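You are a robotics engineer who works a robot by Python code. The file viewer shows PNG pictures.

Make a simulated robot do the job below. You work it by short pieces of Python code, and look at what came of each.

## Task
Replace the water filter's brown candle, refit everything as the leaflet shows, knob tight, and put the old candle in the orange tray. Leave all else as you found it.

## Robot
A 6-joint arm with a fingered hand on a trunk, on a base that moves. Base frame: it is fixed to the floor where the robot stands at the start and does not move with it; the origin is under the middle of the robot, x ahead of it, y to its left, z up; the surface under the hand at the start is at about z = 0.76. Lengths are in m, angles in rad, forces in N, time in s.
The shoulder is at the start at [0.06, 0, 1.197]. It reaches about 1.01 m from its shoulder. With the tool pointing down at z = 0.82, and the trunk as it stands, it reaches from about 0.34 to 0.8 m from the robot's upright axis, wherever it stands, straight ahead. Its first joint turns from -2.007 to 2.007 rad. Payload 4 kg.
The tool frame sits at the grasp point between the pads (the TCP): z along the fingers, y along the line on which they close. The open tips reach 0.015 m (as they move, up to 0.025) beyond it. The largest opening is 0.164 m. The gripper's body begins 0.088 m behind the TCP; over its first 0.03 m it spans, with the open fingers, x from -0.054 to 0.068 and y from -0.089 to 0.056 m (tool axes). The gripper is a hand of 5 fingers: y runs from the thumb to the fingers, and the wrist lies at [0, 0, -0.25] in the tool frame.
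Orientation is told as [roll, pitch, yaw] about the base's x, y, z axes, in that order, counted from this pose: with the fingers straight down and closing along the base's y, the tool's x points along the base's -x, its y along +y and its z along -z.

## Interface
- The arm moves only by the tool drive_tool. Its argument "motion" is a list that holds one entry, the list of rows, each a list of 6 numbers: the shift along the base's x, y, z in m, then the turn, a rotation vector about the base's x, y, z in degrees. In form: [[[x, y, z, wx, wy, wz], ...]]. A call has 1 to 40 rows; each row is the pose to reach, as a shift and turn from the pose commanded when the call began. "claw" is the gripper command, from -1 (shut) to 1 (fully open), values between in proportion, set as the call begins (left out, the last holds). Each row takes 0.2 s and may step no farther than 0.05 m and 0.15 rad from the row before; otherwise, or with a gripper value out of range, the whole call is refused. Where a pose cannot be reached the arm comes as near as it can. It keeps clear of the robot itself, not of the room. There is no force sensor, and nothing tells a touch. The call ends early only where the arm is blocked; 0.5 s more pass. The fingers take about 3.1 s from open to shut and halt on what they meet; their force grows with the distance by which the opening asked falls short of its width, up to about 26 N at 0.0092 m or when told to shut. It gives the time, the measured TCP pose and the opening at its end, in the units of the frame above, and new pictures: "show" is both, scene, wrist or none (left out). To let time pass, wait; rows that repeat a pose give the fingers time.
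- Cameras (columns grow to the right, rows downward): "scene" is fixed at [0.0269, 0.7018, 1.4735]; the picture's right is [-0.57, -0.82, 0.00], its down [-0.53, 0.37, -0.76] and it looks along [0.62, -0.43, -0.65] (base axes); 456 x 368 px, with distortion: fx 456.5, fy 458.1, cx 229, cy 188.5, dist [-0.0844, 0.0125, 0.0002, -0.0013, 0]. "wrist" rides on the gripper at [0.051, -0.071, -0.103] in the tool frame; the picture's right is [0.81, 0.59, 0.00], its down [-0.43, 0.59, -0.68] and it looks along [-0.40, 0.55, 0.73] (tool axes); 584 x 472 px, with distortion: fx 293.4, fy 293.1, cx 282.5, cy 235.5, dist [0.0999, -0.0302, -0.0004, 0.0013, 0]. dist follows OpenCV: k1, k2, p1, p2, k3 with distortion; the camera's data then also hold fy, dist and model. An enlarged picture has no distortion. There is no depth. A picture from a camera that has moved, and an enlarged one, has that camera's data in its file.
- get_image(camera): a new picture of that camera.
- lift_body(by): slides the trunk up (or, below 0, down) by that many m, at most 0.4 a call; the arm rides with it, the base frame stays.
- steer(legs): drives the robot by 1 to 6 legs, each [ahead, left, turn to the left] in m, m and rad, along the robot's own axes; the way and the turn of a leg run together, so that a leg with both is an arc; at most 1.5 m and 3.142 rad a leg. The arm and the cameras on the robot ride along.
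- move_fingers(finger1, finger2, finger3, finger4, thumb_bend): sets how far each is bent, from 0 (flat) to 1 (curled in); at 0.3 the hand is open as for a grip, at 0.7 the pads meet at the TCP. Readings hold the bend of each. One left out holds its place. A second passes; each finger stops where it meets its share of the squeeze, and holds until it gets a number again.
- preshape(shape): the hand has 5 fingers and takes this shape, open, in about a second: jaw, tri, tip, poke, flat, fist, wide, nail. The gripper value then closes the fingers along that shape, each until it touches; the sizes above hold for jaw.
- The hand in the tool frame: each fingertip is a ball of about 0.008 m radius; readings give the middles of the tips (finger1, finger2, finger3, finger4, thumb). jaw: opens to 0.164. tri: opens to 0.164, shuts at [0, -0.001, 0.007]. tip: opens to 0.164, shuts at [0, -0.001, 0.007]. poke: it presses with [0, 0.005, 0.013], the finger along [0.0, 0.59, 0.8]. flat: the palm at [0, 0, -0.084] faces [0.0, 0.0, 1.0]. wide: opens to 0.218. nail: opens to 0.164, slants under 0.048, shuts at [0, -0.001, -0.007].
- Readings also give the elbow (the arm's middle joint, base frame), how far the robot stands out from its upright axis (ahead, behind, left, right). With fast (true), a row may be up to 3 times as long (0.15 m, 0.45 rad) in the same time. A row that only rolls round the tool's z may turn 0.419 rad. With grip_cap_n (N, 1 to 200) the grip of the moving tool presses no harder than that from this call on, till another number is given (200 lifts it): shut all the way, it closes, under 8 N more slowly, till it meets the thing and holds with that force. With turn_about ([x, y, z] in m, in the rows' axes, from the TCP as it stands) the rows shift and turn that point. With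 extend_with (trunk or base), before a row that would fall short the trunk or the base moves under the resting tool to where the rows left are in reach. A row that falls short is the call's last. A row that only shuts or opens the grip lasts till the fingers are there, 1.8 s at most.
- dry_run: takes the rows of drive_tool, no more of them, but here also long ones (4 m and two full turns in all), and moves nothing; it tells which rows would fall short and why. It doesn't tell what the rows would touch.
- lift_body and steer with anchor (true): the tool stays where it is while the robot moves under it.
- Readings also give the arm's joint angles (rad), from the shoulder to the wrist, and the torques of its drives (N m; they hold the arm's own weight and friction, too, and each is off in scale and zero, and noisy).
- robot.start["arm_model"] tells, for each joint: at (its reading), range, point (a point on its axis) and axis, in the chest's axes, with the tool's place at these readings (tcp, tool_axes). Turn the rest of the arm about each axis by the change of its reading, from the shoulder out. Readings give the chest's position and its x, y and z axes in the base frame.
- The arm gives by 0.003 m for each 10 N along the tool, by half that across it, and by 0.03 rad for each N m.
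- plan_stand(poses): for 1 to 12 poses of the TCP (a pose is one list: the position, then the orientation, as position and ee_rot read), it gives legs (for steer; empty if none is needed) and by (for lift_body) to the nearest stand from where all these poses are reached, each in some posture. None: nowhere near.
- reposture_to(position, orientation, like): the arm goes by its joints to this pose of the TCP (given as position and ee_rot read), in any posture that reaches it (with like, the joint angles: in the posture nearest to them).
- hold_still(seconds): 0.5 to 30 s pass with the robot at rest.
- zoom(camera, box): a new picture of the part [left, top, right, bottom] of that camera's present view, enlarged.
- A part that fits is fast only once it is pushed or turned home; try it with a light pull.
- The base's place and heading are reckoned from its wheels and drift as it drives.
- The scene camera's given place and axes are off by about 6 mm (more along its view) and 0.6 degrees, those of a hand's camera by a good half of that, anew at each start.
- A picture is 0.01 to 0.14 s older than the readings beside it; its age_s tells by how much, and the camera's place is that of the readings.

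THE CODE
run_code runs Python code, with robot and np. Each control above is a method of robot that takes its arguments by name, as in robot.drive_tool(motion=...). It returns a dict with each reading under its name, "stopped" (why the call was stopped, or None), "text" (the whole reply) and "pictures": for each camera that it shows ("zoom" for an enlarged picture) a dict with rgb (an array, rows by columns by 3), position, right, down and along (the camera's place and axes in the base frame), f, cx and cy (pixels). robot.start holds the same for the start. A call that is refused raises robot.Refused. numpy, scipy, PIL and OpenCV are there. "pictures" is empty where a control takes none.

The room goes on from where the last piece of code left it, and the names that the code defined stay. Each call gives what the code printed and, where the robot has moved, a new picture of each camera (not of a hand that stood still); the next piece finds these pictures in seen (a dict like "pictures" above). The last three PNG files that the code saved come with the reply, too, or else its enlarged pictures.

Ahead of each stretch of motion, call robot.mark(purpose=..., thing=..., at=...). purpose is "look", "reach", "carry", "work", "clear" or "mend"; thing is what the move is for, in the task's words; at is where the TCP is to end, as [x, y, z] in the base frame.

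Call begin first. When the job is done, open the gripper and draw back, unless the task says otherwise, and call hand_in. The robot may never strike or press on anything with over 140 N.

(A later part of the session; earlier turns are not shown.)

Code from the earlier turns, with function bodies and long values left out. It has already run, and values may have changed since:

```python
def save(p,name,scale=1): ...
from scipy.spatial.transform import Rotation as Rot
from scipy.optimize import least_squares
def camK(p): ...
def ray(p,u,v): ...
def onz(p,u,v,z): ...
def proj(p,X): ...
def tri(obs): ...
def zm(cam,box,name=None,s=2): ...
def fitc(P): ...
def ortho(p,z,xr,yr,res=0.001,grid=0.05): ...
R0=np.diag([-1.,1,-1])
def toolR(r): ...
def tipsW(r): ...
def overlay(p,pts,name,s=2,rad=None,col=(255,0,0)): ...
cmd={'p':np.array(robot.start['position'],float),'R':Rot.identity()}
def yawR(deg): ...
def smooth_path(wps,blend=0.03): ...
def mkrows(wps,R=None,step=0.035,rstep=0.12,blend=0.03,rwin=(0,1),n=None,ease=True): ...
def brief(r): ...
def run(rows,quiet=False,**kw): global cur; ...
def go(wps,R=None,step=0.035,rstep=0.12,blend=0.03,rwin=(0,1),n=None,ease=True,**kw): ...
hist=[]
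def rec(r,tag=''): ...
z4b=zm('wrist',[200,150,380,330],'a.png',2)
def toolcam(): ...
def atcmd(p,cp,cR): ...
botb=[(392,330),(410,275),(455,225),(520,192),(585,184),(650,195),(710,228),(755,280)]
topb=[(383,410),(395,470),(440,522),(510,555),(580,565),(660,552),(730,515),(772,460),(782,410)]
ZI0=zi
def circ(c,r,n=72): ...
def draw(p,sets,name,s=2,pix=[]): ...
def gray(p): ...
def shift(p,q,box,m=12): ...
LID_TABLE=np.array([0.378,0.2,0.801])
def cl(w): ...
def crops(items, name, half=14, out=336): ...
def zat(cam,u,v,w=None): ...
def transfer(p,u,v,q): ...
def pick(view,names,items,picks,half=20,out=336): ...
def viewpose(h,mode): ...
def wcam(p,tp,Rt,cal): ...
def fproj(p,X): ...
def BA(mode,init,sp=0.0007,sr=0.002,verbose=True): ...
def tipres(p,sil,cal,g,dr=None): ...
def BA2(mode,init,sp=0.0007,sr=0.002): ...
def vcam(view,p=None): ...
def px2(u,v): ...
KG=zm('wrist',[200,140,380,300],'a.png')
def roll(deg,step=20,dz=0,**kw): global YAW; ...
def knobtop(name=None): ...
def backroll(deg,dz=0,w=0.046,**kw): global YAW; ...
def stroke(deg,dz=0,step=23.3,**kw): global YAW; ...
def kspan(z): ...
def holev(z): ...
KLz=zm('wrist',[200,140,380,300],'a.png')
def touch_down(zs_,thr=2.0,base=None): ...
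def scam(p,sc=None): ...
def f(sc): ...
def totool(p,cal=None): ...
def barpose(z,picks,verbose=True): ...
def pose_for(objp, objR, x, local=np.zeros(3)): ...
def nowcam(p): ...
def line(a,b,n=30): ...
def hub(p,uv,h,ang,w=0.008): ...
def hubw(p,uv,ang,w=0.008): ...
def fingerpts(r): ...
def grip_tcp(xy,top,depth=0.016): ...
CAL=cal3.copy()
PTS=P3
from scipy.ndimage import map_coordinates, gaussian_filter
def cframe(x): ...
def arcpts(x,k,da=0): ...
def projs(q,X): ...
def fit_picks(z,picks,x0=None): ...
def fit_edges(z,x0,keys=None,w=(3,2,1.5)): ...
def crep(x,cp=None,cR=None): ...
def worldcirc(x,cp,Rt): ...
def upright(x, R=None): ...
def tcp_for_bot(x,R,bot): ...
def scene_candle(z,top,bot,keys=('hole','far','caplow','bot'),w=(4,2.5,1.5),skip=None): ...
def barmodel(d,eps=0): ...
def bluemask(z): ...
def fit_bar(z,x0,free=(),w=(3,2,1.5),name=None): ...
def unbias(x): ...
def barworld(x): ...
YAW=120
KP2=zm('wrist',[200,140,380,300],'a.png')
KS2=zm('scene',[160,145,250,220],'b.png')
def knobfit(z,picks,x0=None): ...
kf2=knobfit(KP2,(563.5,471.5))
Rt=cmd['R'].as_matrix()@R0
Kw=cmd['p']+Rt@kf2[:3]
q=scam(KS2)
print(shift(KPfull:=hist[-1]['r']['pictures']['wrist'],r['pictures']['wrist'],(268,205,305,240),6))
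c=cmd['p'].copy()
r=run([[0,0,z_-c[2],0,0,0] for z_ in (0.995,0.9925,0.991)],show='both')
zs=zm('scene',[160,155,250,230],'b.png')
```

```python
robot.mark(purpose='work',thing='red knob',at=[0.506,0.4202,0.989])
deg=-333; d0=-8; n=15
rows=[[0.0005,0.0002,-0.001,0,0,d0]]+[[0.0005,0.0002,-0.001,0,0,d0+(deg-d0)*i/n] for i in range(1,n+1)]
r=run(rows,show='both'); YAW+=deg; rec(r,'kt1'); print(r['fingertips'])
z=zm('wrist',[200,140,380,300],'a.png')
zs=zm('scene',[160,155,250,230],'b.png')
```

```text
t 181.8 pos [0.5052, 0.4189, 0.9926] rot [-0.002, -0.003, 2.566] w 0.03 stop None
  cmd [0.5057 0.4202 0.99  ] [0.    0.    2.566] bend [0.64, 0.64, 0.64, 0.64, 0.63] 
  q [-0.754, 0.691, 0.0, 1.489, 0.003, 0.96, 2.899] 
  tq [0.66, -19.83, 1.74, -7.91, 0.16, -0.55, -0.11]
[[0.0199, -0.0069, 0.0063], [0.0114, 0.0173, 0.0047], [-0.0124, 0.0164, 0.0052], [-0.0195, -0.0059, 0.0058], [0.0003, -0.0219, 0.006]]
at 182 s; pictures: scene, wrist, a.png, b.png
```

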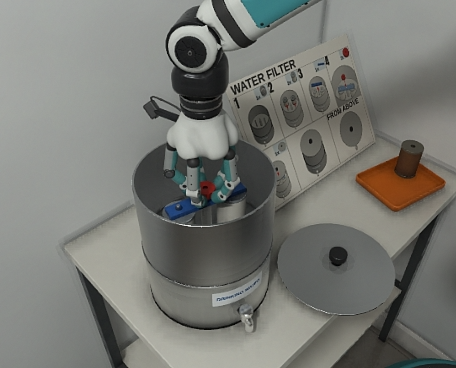

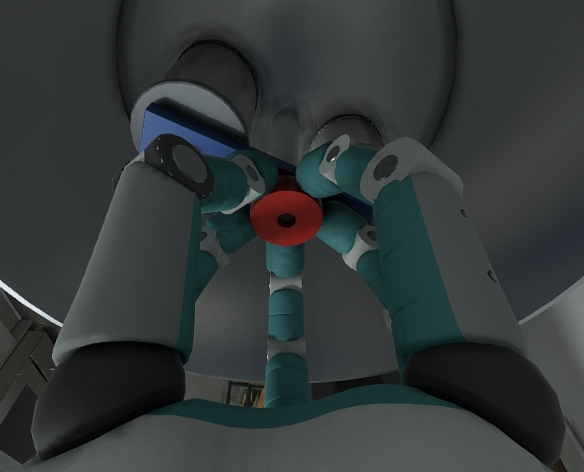

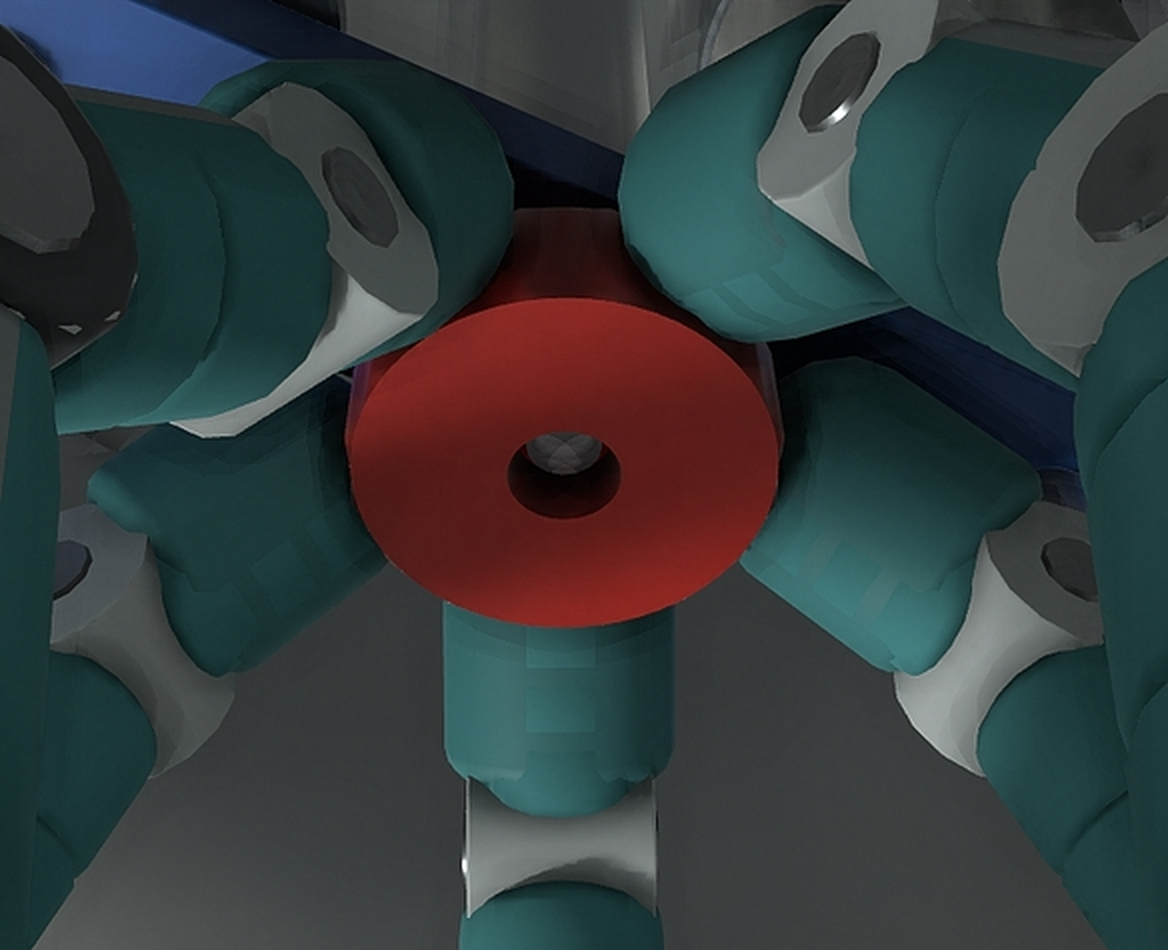

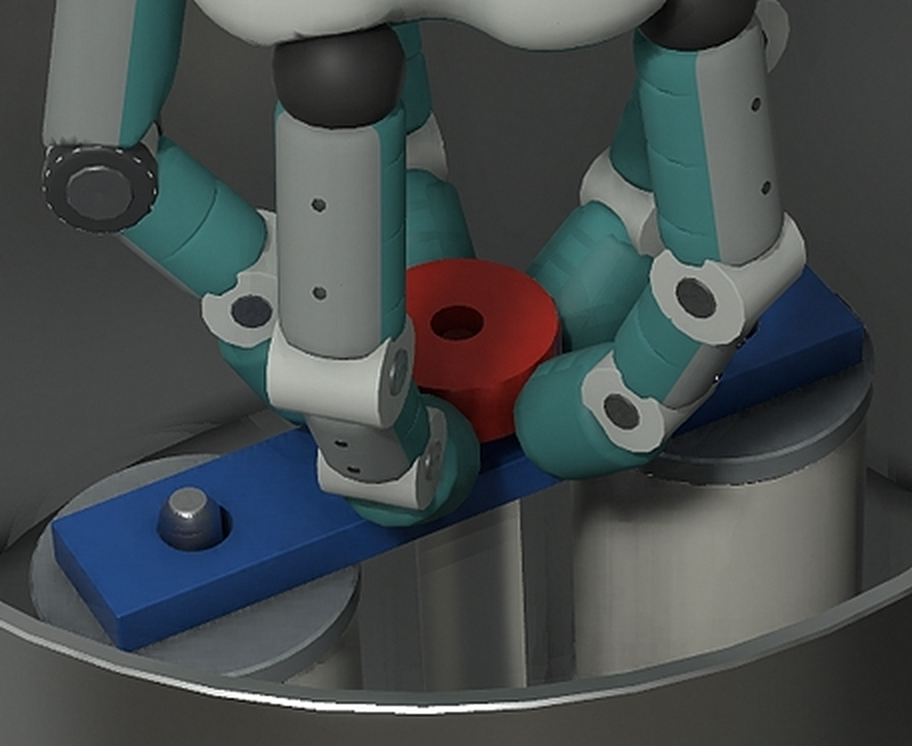

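```python
print(holev(zs))
for zg in (0.9925,0.9914):
    r=backroll(333,dz=zg-cmd['p'][2],quiet=True)
    r=stroke(-333,dz=-0.0009,show='both',quiet=True); rec(r,'kt')
    zs=zm('scene',[160,155,250,230],'b.png')
    print(YAW,np.round(cmd['p'],4),r['position'],r['ee_rot'],r['joint torques'],r['width'],round(holev(zs),2))
z=zm('wrist',[200,140,380,300],'a.png')
```

```text
152.3
-213 [0.5057 0.4202 0.9916] [0.505, 0.4198, 0.9918] [0.007, -0.004, 2.564] [1.16, -25.63, 2.26, -10.14, -0.02, 0.26, -0.18] 0.029 154.97
-213 [0.5057 0.4202 0.9905] [0.5054, 0.4199, 0.9909] [0.001, 0.002, 2.565] [2.66, -21.74, 1.73, -7.54, -0.28, 0.19, -0.2] 0.029 157.81
at 201 s; pictures: scene, wrist, b.png, a.png
```

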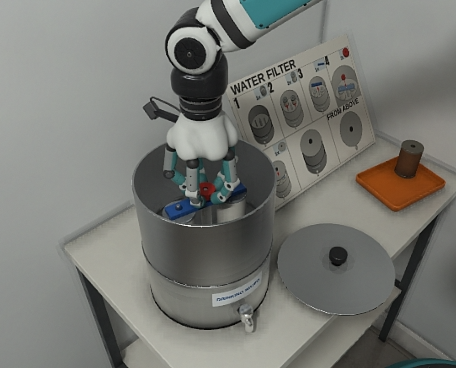

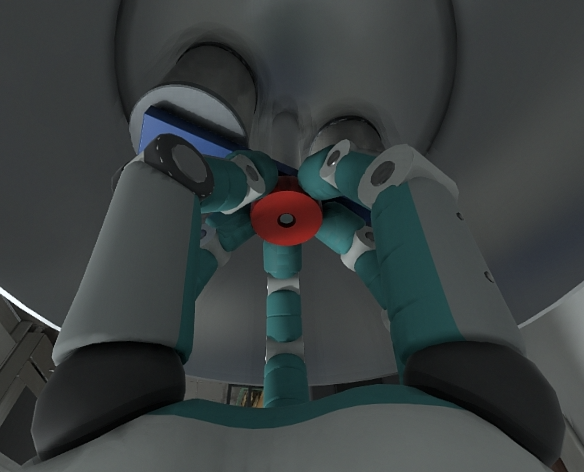

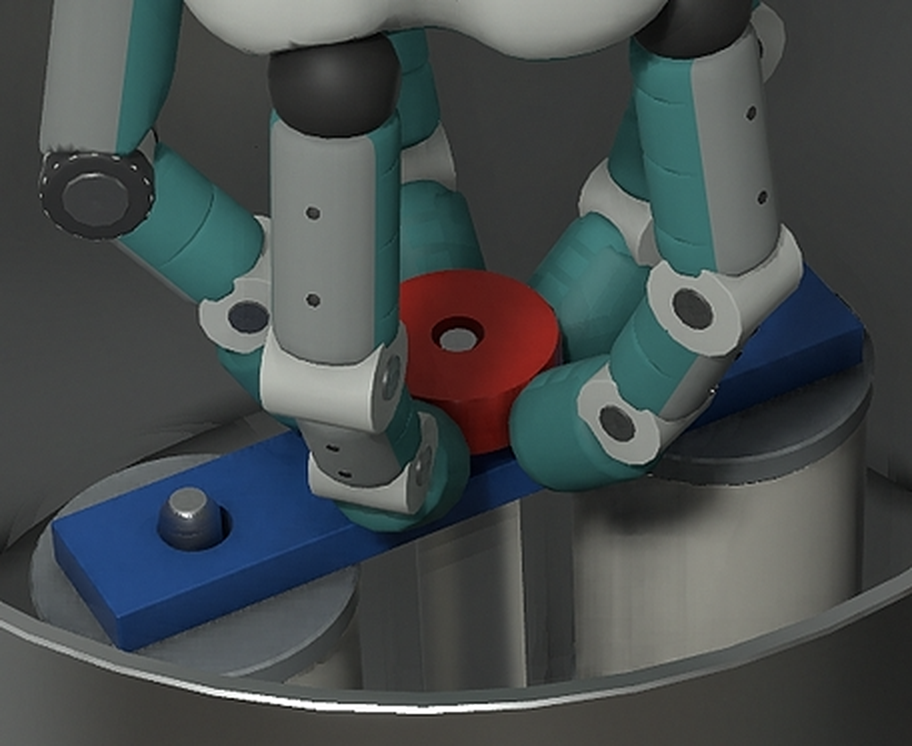

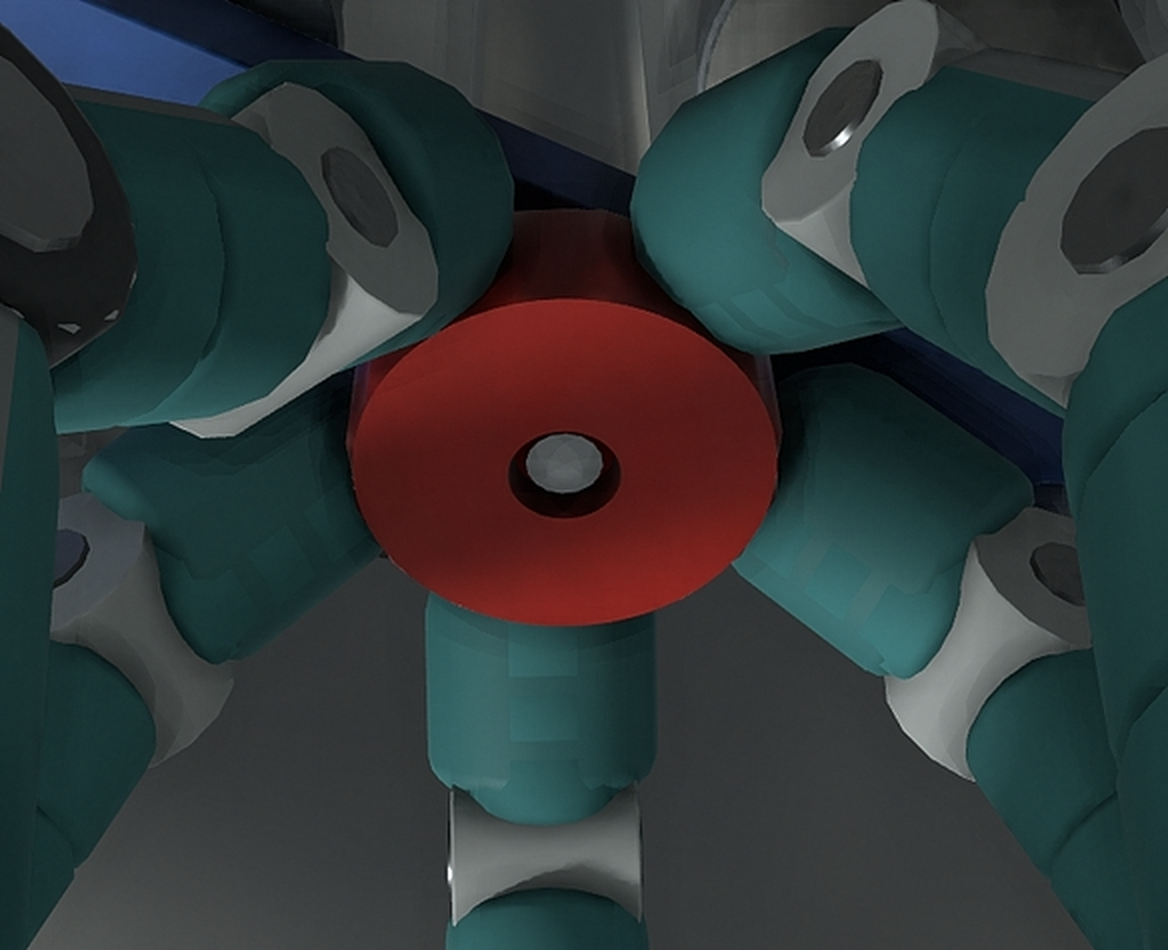

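```python
r=backroll(333,dz=0.9905-cmd['p'][2],quiet=True)
r=stroke(-333,dz=-0.0009,show='both'); rec(r,'kt4')
zs=zm('scene',[160,155,250,230],'b.png'); print(round(holev(zs),2))
z=zm('wrist',[200,140,380,300],'a.png')
```

```text
t 209.8 pos [0.5063, 0.4201, 0.9902] rot [0.003, -0.003, 2.564] w 0.0283 stop None
  cmd [0.5057 0.4202 0.9896] [0.    0.    2.566] bend [0.64, 0.64, 0.64, 0.64, 0.63] 
  q [-0.754, 0.695, 0.0, 1.487, 0.002, 0.958, 2.902] 
  tq [0.28, -21.87, 1.53, -9.02, 0.23, -0.29, -0.23]
160.4
at 210 s; pictures: scene, wrist, b.png, a.png
```

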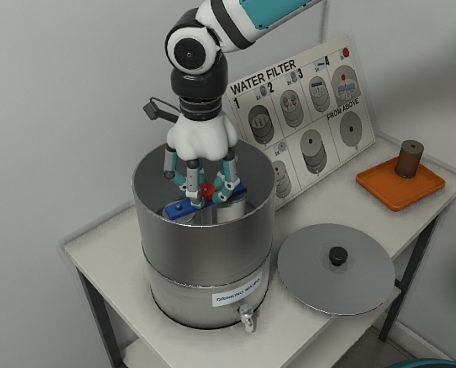

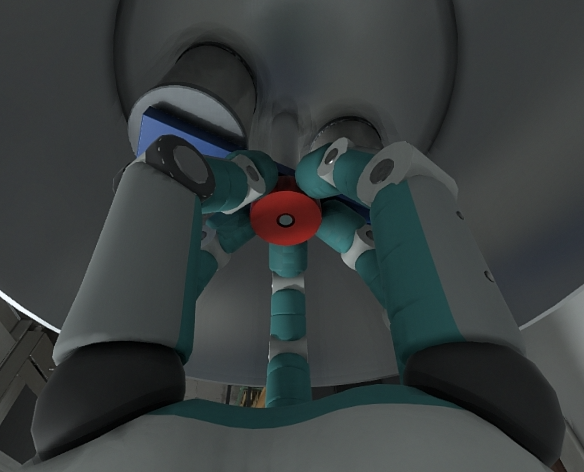

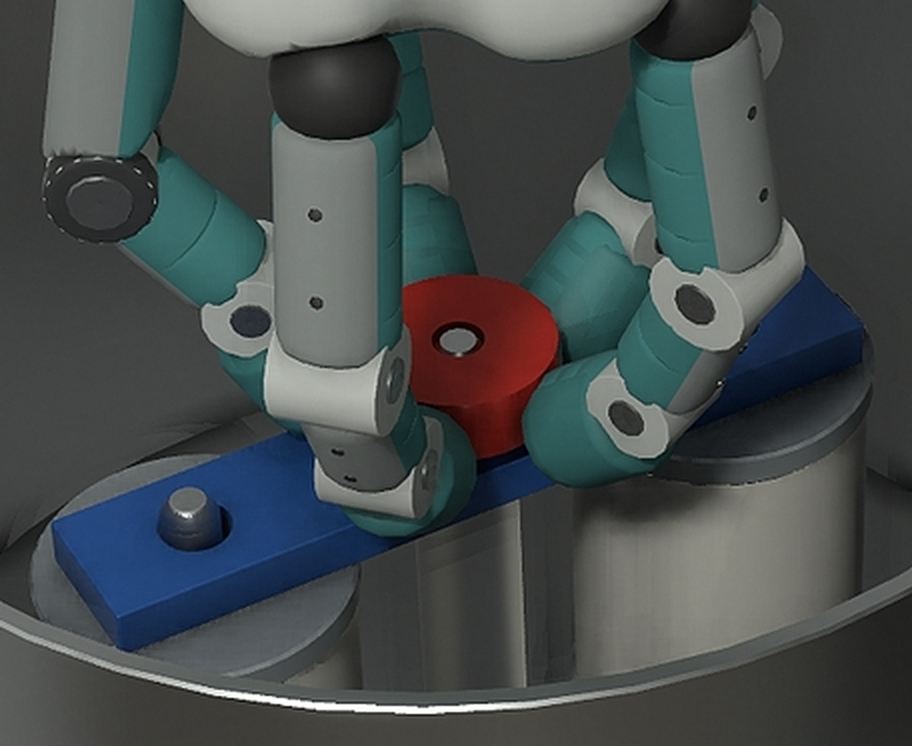

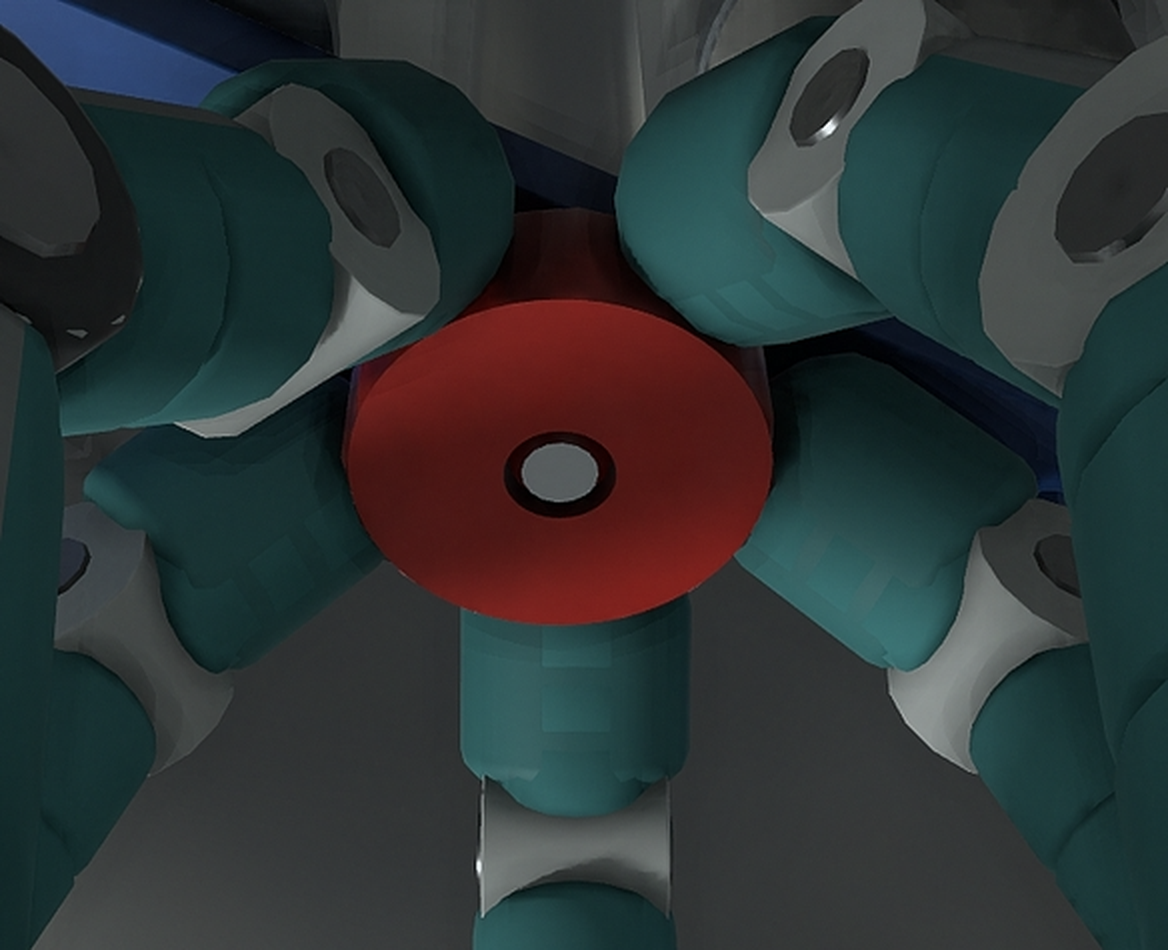

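```python
r=backroll(230,dz=0.0,quiet=True)
r=stroke(-80,dz=-0.0003,step=18,quiet=True); print(YAW,r['ee_rot'],r['joint torques'])
Sref=zm('scene',[150,170,270,340]); done=80
def lag(r): return np.degrees((r['ee_rot'][2]-np.radians(YAW)+np.pi)%(2*np.pi)-np.pi)
KT=[]
for k in range(7):
    r=roll(-12,step=12,quiet=True); done+=12
    z=zm('wrist',[200,140,380,300]); KT.append(z)
    s=zm('scene',[150,170,270,340])
    print(done,'lag %.2f'%lag(r),r['joint torques'],r['width'],'tap',shift(Sref,s,(285,290,345,358),6))
    if r['joint torques'][6]>0.12 or r['stopped']: break
save(z,'a.png',2); zs=zm('scene',[160,155,250,230],'b.png'); save(s,'c.png',2)
```

```text
-63 [-0.004, 0.004, -1.106] [4.07, -22.67, 2.0, -8.81, -0.45, -0.01, -0.17]
92 lag -0.29 [2.66, -22.62, 1.88, -8.23, -0.37, 0.01, -0.14] 0.0303 tap [0. 0. 1.]
104 lag -0.20 [2.65, -22.24, 1.69, -8.73, -0.22, 0.1, -0.22] 0.0302 tap [0. 0. 1.]
116 lag 0.16 [2.02, -21.6, 2.21, -8.65, -0.2, 0.28, -0.12] 0.0302 tap [ 0. -0.  1.]
128 lag 0.02 [2.23, -21.02, 1.52, -8.05, -0.21, 0.36, -0.1] 0.0302 tap [0. 0. 1.]
140 lag 0.50 [2.37, -22.26, 2.58, -8.06, -0.19, 0.11, -0.14] 0.0302 tap [0.01 0.   1.  ]
152 lag 0.58 [2.55, -22.15, 1.99, -8.61, -0.22, 0.22, 0.02] 0.0305 tap [0.01 0.   1.  ]
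164 lag 0.67 [2.99, -21.9, 2.15, -7.86, -0.08, 0.21, 0.02] 0.0305 tap [ 0. -0.  1.]
at 220 s; pictures: scene, wrist, a.png, b.png, c.png
```

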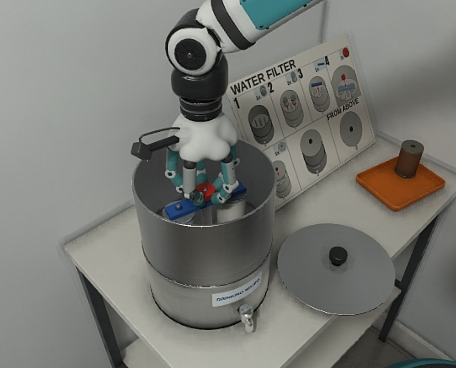

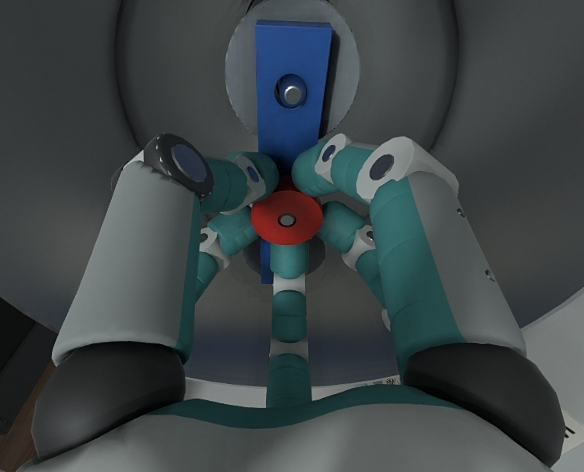

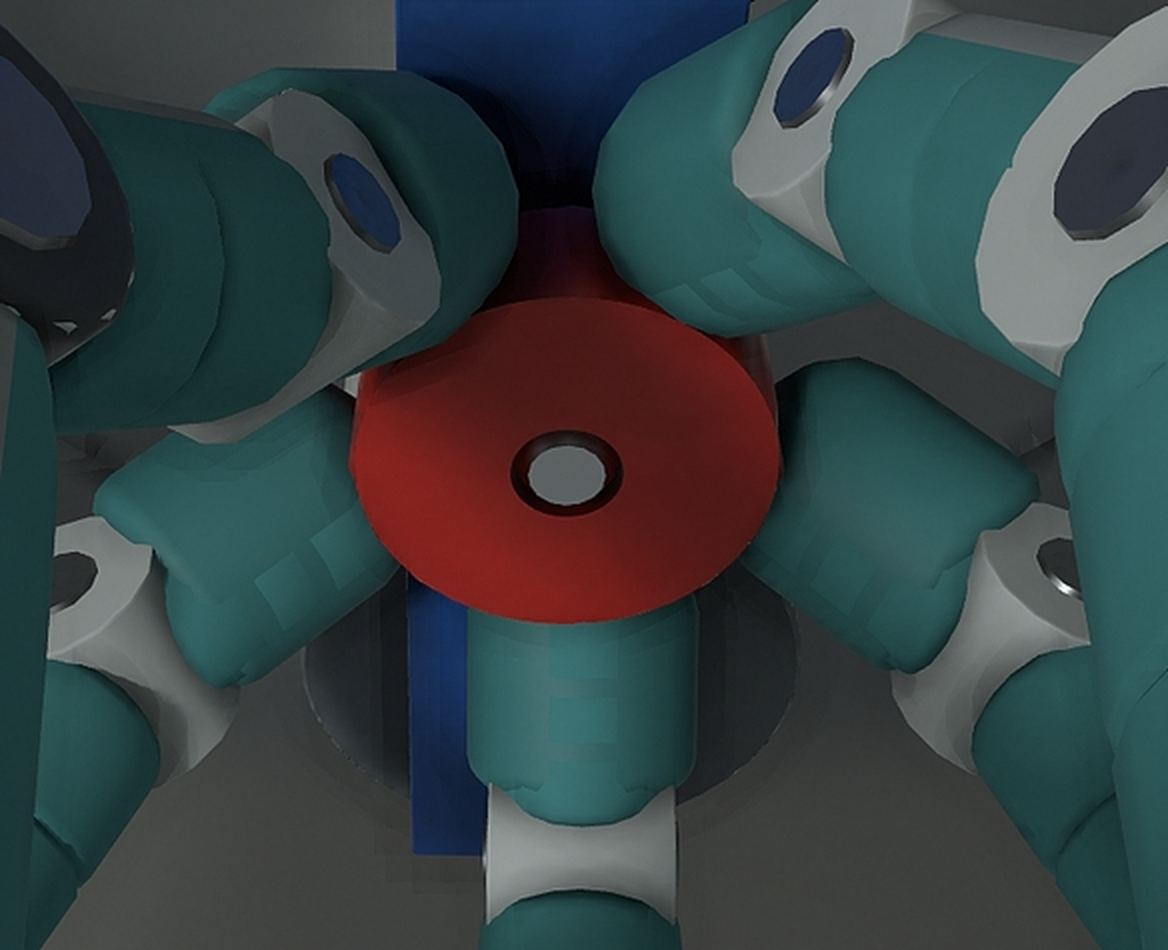

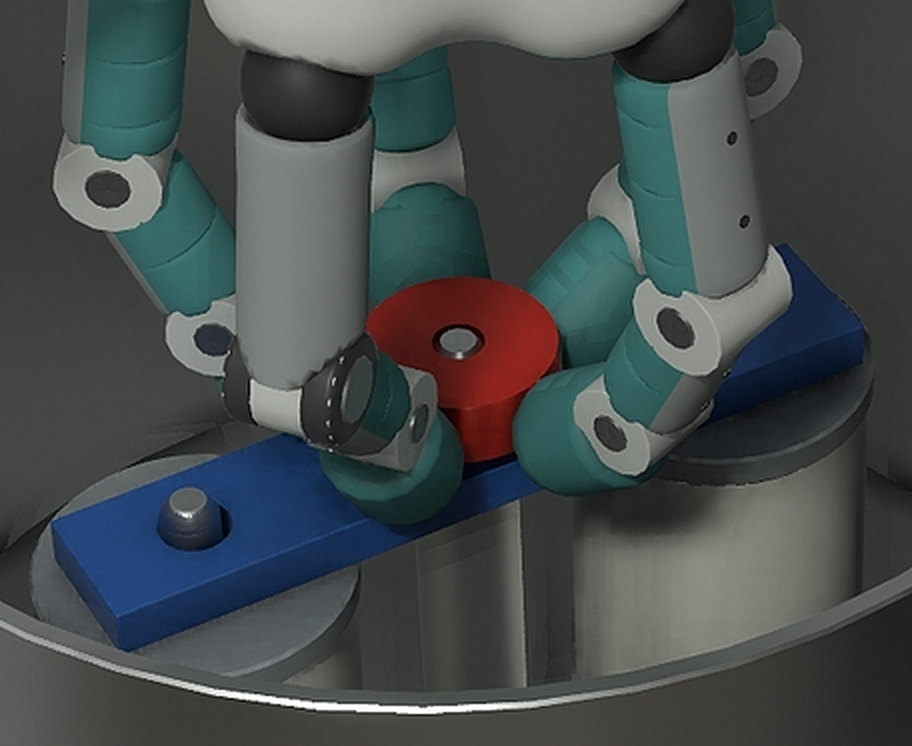

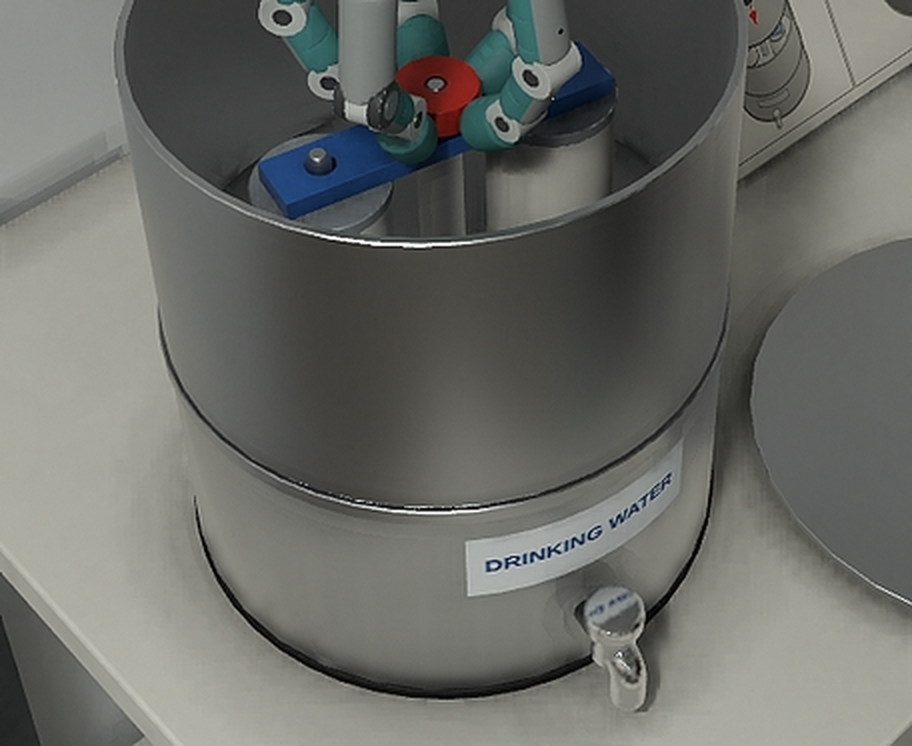

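```python
for k in range(3):
    r=roll(-12,step=12,quiet=True); done+=12
    z=zm('wrist',[200,140,380,300]); KT.append(z)
    s=zm('scene',[150,170,270,340]); sh=shift(Sref,s,(285,290,345,358),6)
    print(done,'lag %.2f'%lag(r),r['joint torques'],r['width'],'tap',sh)
    if r['joint torques'][6]>0.6 or r['stopped'] or abs(sh[0])>0.7: break
tiles=[np.clip(k['rgb'][95:320,165:400].astype(float)*2.0,0,255).astype(np.uint8) for k in KT]
while len(tiles)%5: tiles.append(tiles[0]*0)
save(np.vstack([np.hstack(tiles[i:i+5]) for i in range(0,len(tiles),5)]),'a.png',1.3)
zs=zm('scene',[160,155,250,230],'b.png')
```

```text
176 lag 1.15 [3.37, -22.11, 1.8, -8.2, -0.26, 0.21, 0.18] 0.0305 tap [0. 0. 1.]
188 lag 1.35 [3.05, -22.11, 1.85, -7.47, -0.06, 0.35, 0.21] 0.0304 tap [0. 0. 1.]
200 lag 1.53 [3.64, -21.72, 1.48, -8.28, -0.04, 0.56, 0.32] 0.0305 tap [-0.    0.01  1.  ]
at 222 s; pictures: scene, wrist, a.png, b.png
```

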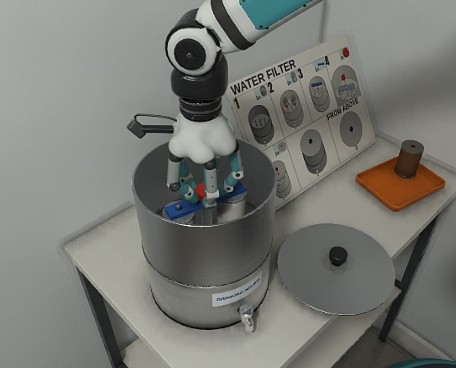

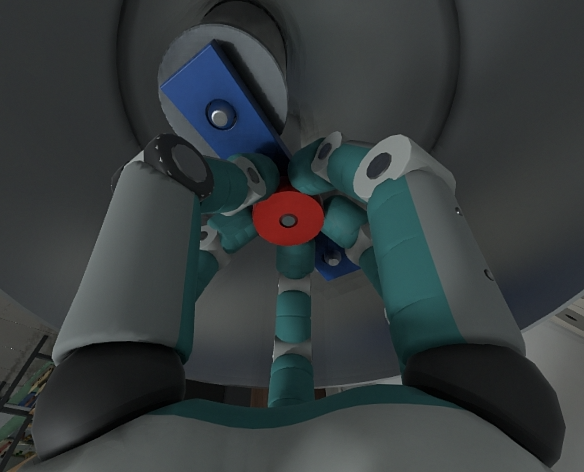

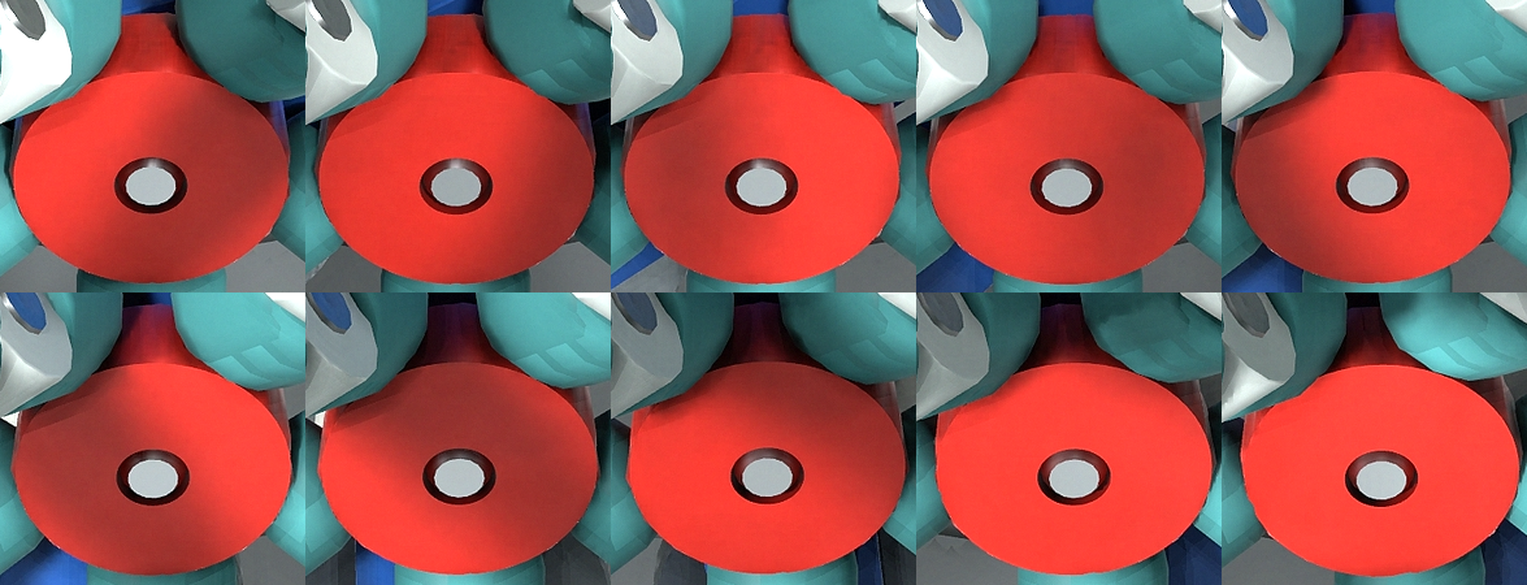

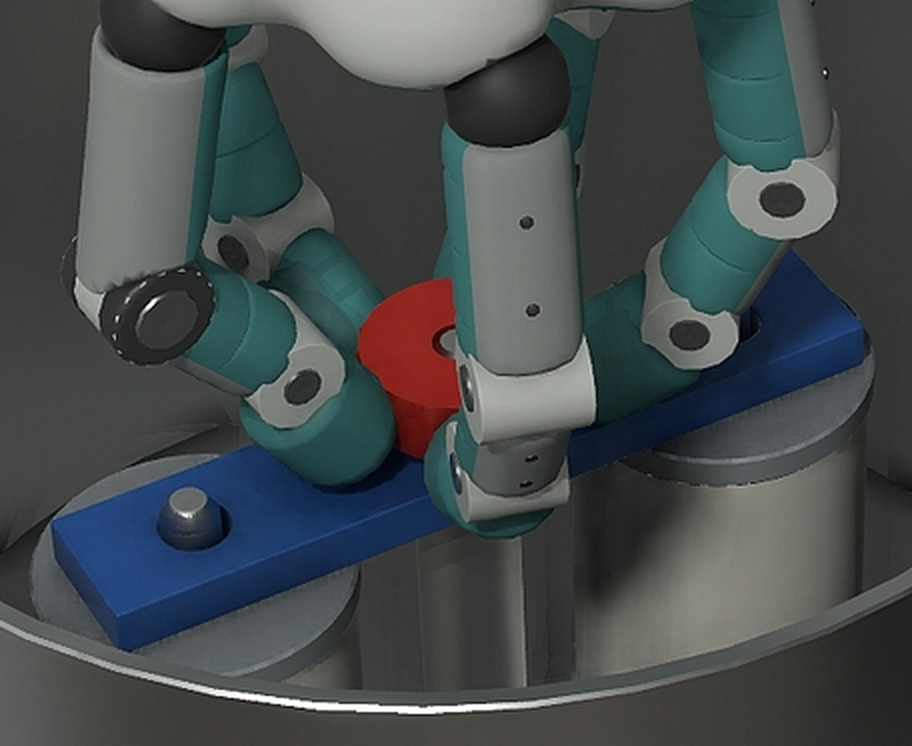

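```python
def ring(z,c,ax,sign):
    im=gaussian_filter(np.sqrt(z['rgb'].astype(float)),(0.6,0.6,0)); ch=im[...,1] if sign=='stud' else im[...,0]
    c=np.array(c,float); ax=np.array(ax,float)
    for it in range(3):
        a=np.linspace(0,2*np.pi,90,endpoint=False); d=np.c_[np.cos(a)*ax[0],np.sin(a)*ax[1]]; n=np.c_[np.cos(a)/ax[0],np.sin(a)/ax[1]]; n/=np.linalg.norm(n,axis=1)[:,None]
        s=np.arange(-2.5,2.51,0.05); Pq=c+d[:,None]+n[:,None]*s[None,:,None]
        sm=lambda Pq:map_coordinates(ch,[Pq[...,1],Pq[...,0]],order=3)
        g=(sm(Pq+0.5*n[:,None])-sm(Pq-0.5*n[:,None]))*(-1 if sign=='stud' else 1); E=Pq[np.arange(90),g.argmax(1)]
        f=lambda x:(np.hypot((E[:,0]-x[0])/x[2],(E[:,1]-x[1])/x[3])-1)*x[2]
        x=least_squares(f,np.r_[c,ax],loss='soft_l1',f_scale=0.3).x; c,ax=x[:2],x[2:]
    return c
def depthpx(z):
    g=z['rgb'][205:265,250:320].astype(float); m=(g[...,1]>60)&(g[...,2]>60); yy,xx=np.nonzero(m); c0=np.array([xx.mean()+250,yy.mean()+205])
    cs=ring(z,c0,(19,15),'stud'); ch=ring(z,cs,(28,21.5),'hole'); return np.round(cs-ch,2)
print('as found',depthpx(KG))
for i,k in enumerate(KT): print(92+12*i,depthpx(k))
```

```text
as found [-0.    0.59]
92 [-0.01  0.42]
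104 [0.02 0.5 ]
116 [-0.04  0.68]
128 [0.01 0.88]
140 [-0.05  1.  ]
152 [-0.01  1.14]
164 [0.06 1.25]
176 [-0.03  1.28]
188 [0.08 1.36]
200 [-0.02  1.41]
at 222 s; pictures: none, as the robot has not moved
```

```python
robot.mark(purpose='clear',thing='red knob',at=list(cmd['p']+[0,0,0.09]))
r=run([[0]*6]*3,claw=cl(0.054),quiet=True); print(r['fingertips'],r['joint torques'])
z=zm('wrist',[200,140,380,300]); print('depth after release',depthpx(z))
robot.mark(purpose='reach',thing='lid of the water filter',at=list(LID_TABLE))
c=cmd['p'].copy()
r=go([(c[0],c[1],1.085),(0.39,0.21,1.085),(0.378,0.2,0.95),(0.378,0.2,0.835)],R=yawR(-120),step=0.04,blend=0.045,rwin=(0.12,0.6),claw=cl(0.062),show='both'); YAW=-120; rec(r,'lid2over')
LZ=zm('wrist',[200,100,380,260],'a.png')
zs=zm('scene',[140,160,270,240],'b.png')
```

```text
[[0.0325, -0.0106, 0.007], [0.0203, 0.0277, 0.0063], [-0.02, 0.0282, 0.0069], [-0.0333, -0.0107, 0.0056], [0.0005, -0.0349, 0.0064]] [1.78, -20.95, 1.77, -7.99, -0.02, -0.19, -0.2]
depth after release [-0.02  0.78]
t 229.0 pos [0.3766, 0.1983, 0.8349] rot [0.0, -0.003, -2.095] w 0.0623 stop None
  cmd [0.378 0.2   0.835] [ 0.     0.    -2.094] bend [0.55, 0.55, 0.55, 0.55, 0.55] 
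  q [-0.559, 0.595, 0.0, 2.285, -0.002, 0.264, 1.086] 
  tq [1.97, -15.38, 1.53, -3.49, -0.02, -0.26, -0.15]
at 229 s; pictures: scene, wrist, a.png, b.png
```

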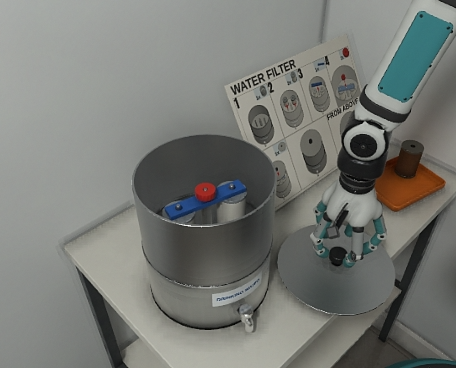

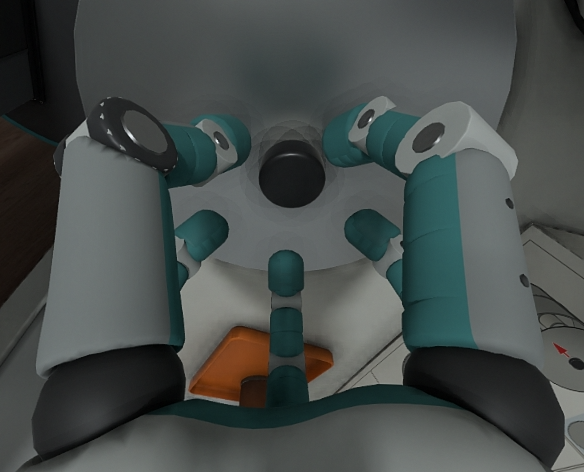

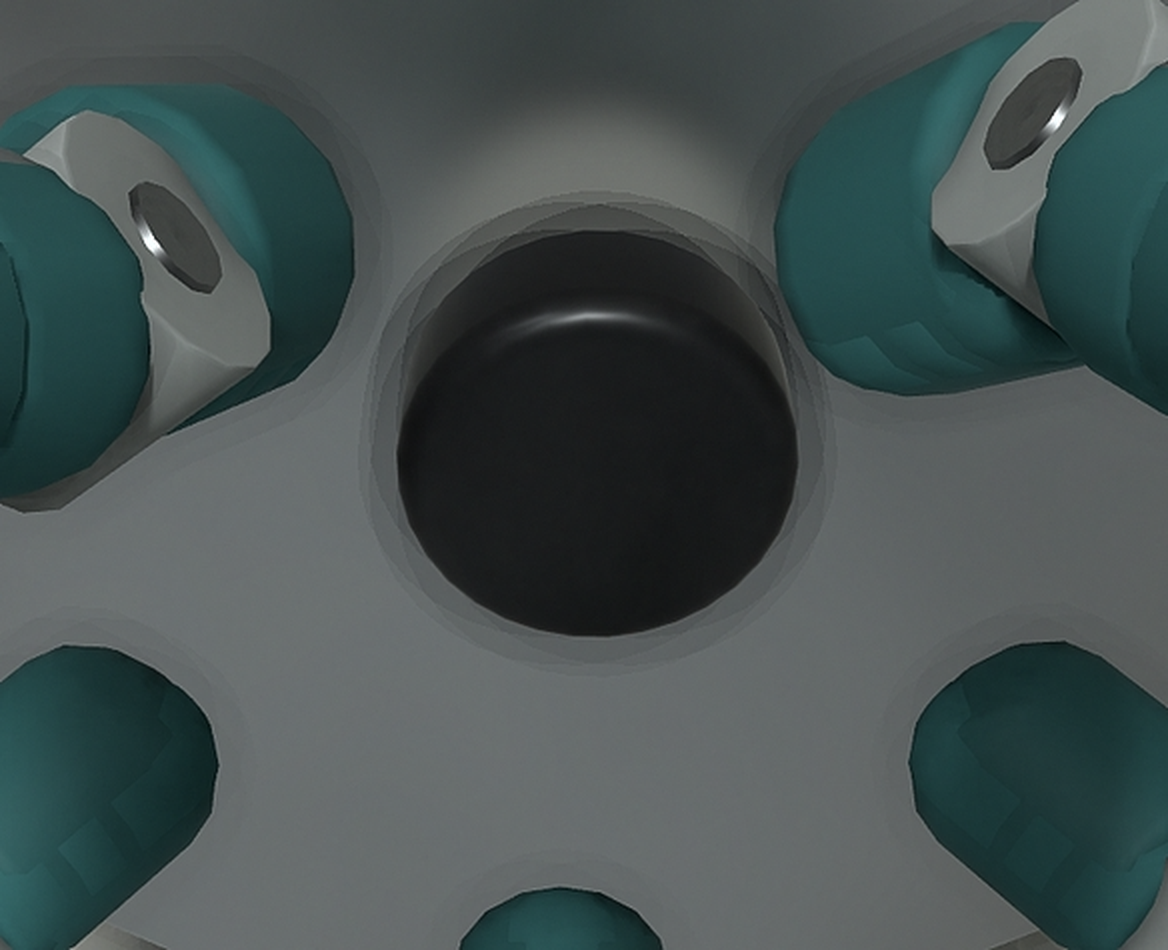

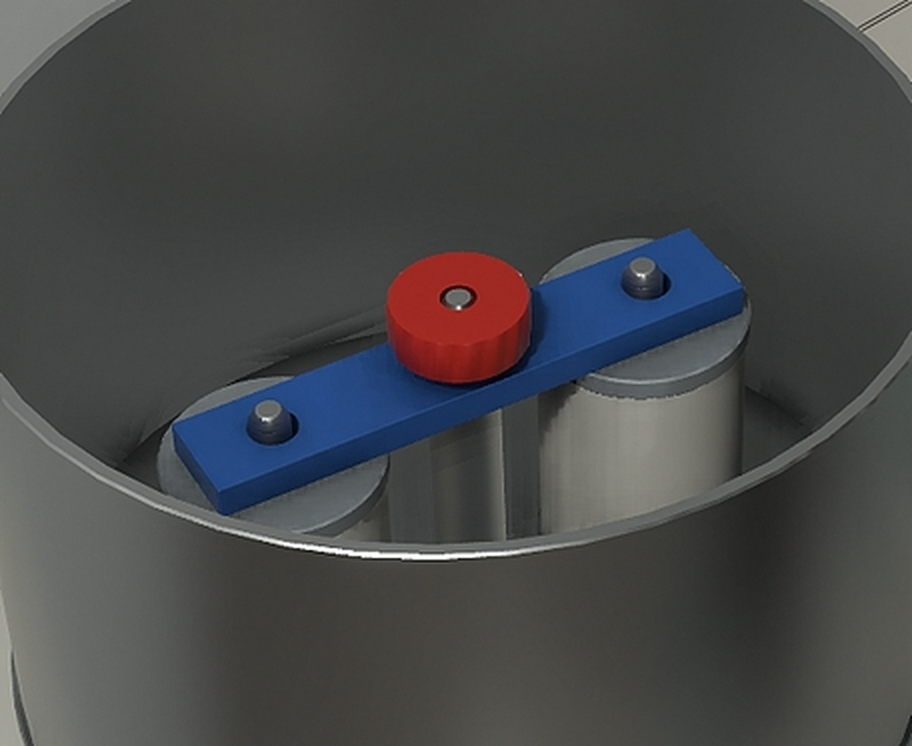

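```python
def subshift(a,b,box,fn):
    l,t,r_,bt=box; A=gaussian_filter(fn(a['rgb'].astype(float)),0.8); B=gaussian_filter(fn(b['rgb'].astype(float)),0.8)
    yy,xx=np.mgrid[t:bt,l:r_].astype(float); A=A[t:bt,l:r_]
    f=lambda x:((map_coordinates(B,[yy+x[1],xx+x[0]],order=3)*x[2]+x[3])-A).ravel()
    return np.round(least_squares(f,[0,0,1,0],loss='soft_l1',f_scale=3).x[:2],3)
red=lambda im:im[...,0]
print('knob top edge',subshift(ZI0,zs,(205,120,250,135),red),'knob hole',subshift(ZI0,zs,(215,138,243,160),red),'knob bottom',subshift(ZI0,zs,(205,180,250,196),red))
print('post L',subshift(ZI0,zs,(126,198,142,211),red),'rim',subshift(ZI0,zs,(190,270,260,284),red))
print('px per degree',1.88/333)
crops([(ZI0,228,155),(zs,228,155)],'b.png',half=-45,out=450)
print('released z',depthpx(z),'k3 as found, free:')
q=nowcam(LZ)
tl=[(398,465),(412,530),(465,595),(540,630),(600,636),(680,620),(755,570),(790,505),(798,460)]
bl=[(412,350),(445,295),(510,247),(600,230),(690,248),(750,295),(782,350)]
for z_ in (0.800,0.803,0.806): print(z_,fitc(np.array([onz(q,*px2(u,v),z_-0.001) for u,v in tl]))[0],fitc(np.array([onz(q,*px2(u,v),z_-0.014) for u,v in bl]))[0])
H={h['tag']:h for h in hist}; q0=wcam(z4b,H['atlid']['cp'],R0,CAL)
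for z_ in (1.054,1.057,1.060): print(z_,fitc(np.array([onz(q0,*px2(u,v),z_-0.001) for u,v in topb]))[0],fitc(np.array([onz(q0,*px2(u,v),z_-0.014) for u,v in botb]))[0])
```

```text
knob top edge [0.044 0.077] knob hole [0.068 0.04 ] knob bottom [0.159 0.078]
post L [ 0.143 -0.058] rim [-0.249 -0.019]
px per degree 0.005645645645645645
released z [-0.02  0.78] k3 as found, free:
0.8 [0.38251853 0.19847347 0.01835938] [0.38289937 0.19770659 0.01889167]
0.803 [0.38167183 0.20017917 0.01796621] [0.3821171  0.19928246 0.01852146]
0.806 [0.38082512 0.20188486 0.01757304] [0.38133483 0.20085834 0.01815125]
1.054 [0.50885585 0.42555706 0.01834866] [0.50912702 0.42574644 0.01826154]
1.057 [0.507315   0.42334545 0.01783464] [0.5077462  0.42376951 0.01780534]
1.06 [0.50577415 0.42113383 0.01732062] [0.50636538 0.42179258 0.01734914]
at 229 s; pictures: b.png
```

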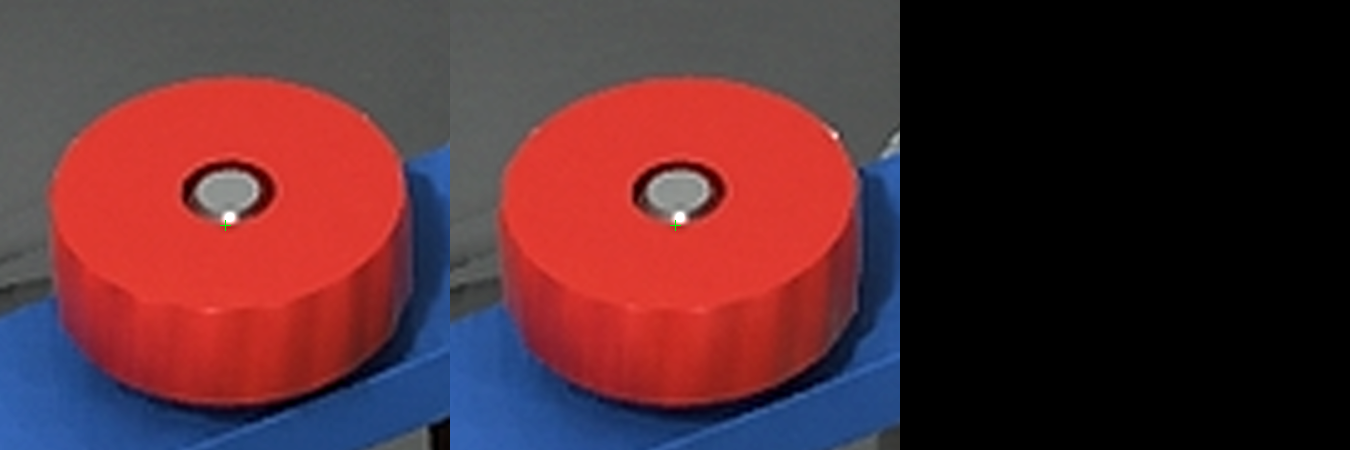

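```python
r=go([(0.3812,0.2012,0.801)],step=0.013,claw=cl(0.054),quiet=True)
r=run([[0]*6]*2,claw=-1); print(r['fingertips'])
robot.mark(purpose='carry',thing='lid of the water filter',at=[0.506,0.4203,1.055])
r=run([[-0.001*min(1,d/0.02),-0.002*min(1,d/0.02),d,0,0,0] for d in (0.004,0.012,0.025,0.045)],show='both'); rec(r,'lid2up'); print(r['fingertips'])
```

```text
t 232.3 pos [0.3798, 0.201, 0.8029] rot [0.0, -0.002, -2.095] w 0.032 stop None
  cmd [0.3812 0.2012 0.801 ] [ 0.     0.    -2.094] bend [0.63, 0.64, 0.64, 0.63, 0.62] 
  q [-0.557, 0.698, 0.0, 2.241, -0.002, 0.202, 1.082] 
  tq [2.24, -16.99, 1.94, -3.44, -0.07, -0.19, -0.12]
[[0.0225, -0.0065, 0.0066], [0.0135, 0.018, 0.006], [-0.013, 0.0174, 0.0067], [-0.0216, -0.0066, 0.006], [0.0001, -0.0234, 0.0057]]
t 234.2 pos [0.3792, 0.1988, 0.8478] rot [0.0, -0.003, -2.095] w 0.032 stop None
  cmd [0.3802 0.1992 0.846 ] [ 0.     0.    -2.094] bend [0.63, 0.64, 0.64, 0.63, 0.62] 
  q [-0.555, 0.56, 0.0, 2.288, -0.002, 0.295, 1.082] 
  tq [2.25, -15.43, 1.57, -5.25, -0.06, -0.24, -0.25]
[[0.0225, -0.0065, 0.0066], [0.0135, 0.018, 0.006], [-0.0135, 0.0169, 0.0058], [-0.0207, -0.007, 0.0055], [0.0001, -0.0234, 0.0057]]
at 234 s; pictures: scene, wrist
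```

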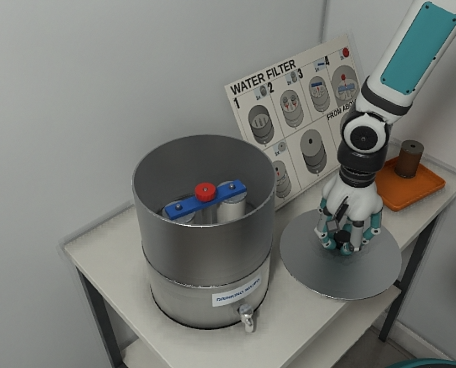

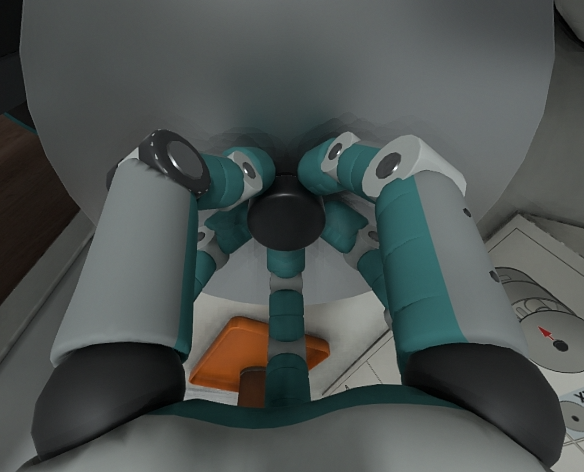

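```python
r=go([(0.377,0.195,1.112),(0.506,0.4203,1.112),(0.506,0.4203,1.070)],step=0.034,blend=0.03,show='both'); rec(r,'lid2hover'); print(r['fingertips'])
LS=zm('scene',[120,110,290,245],'b.png'); LW=r['pictures']['wrist']
LZ2=zm('wrist',[200,150,380,330],'a.png')
```

```text
t 238.9 pos [0.5038, 0.42, 1.0722] rot [0.0, -0.003, -2.095] w 0.032 stop None
  cmd [0.506  0.4203 1.07  ] [ 0.     0.    -2.094] bend [0.63, 0.64, 0.64, 0.63, 0.62] 
  q [-0.757, 0.592, 0.0, 1.438, 0.0, 1.112, 1.281] 
  tq [2.63, -22.61, 1.76, -9.09, 0.01, -0.25, -0.23]
[[0.0225, -0.0065, 0.0066], [0.0128, 0.0169, 0.0065], [-0.0135, 0.0169, 0.0058], [-0.0207, -0.007, 0.0055], [0.0001, -0.0234, 0.0057]]
at 239 s; pictures: scene, wrist, b.png, a.png
```

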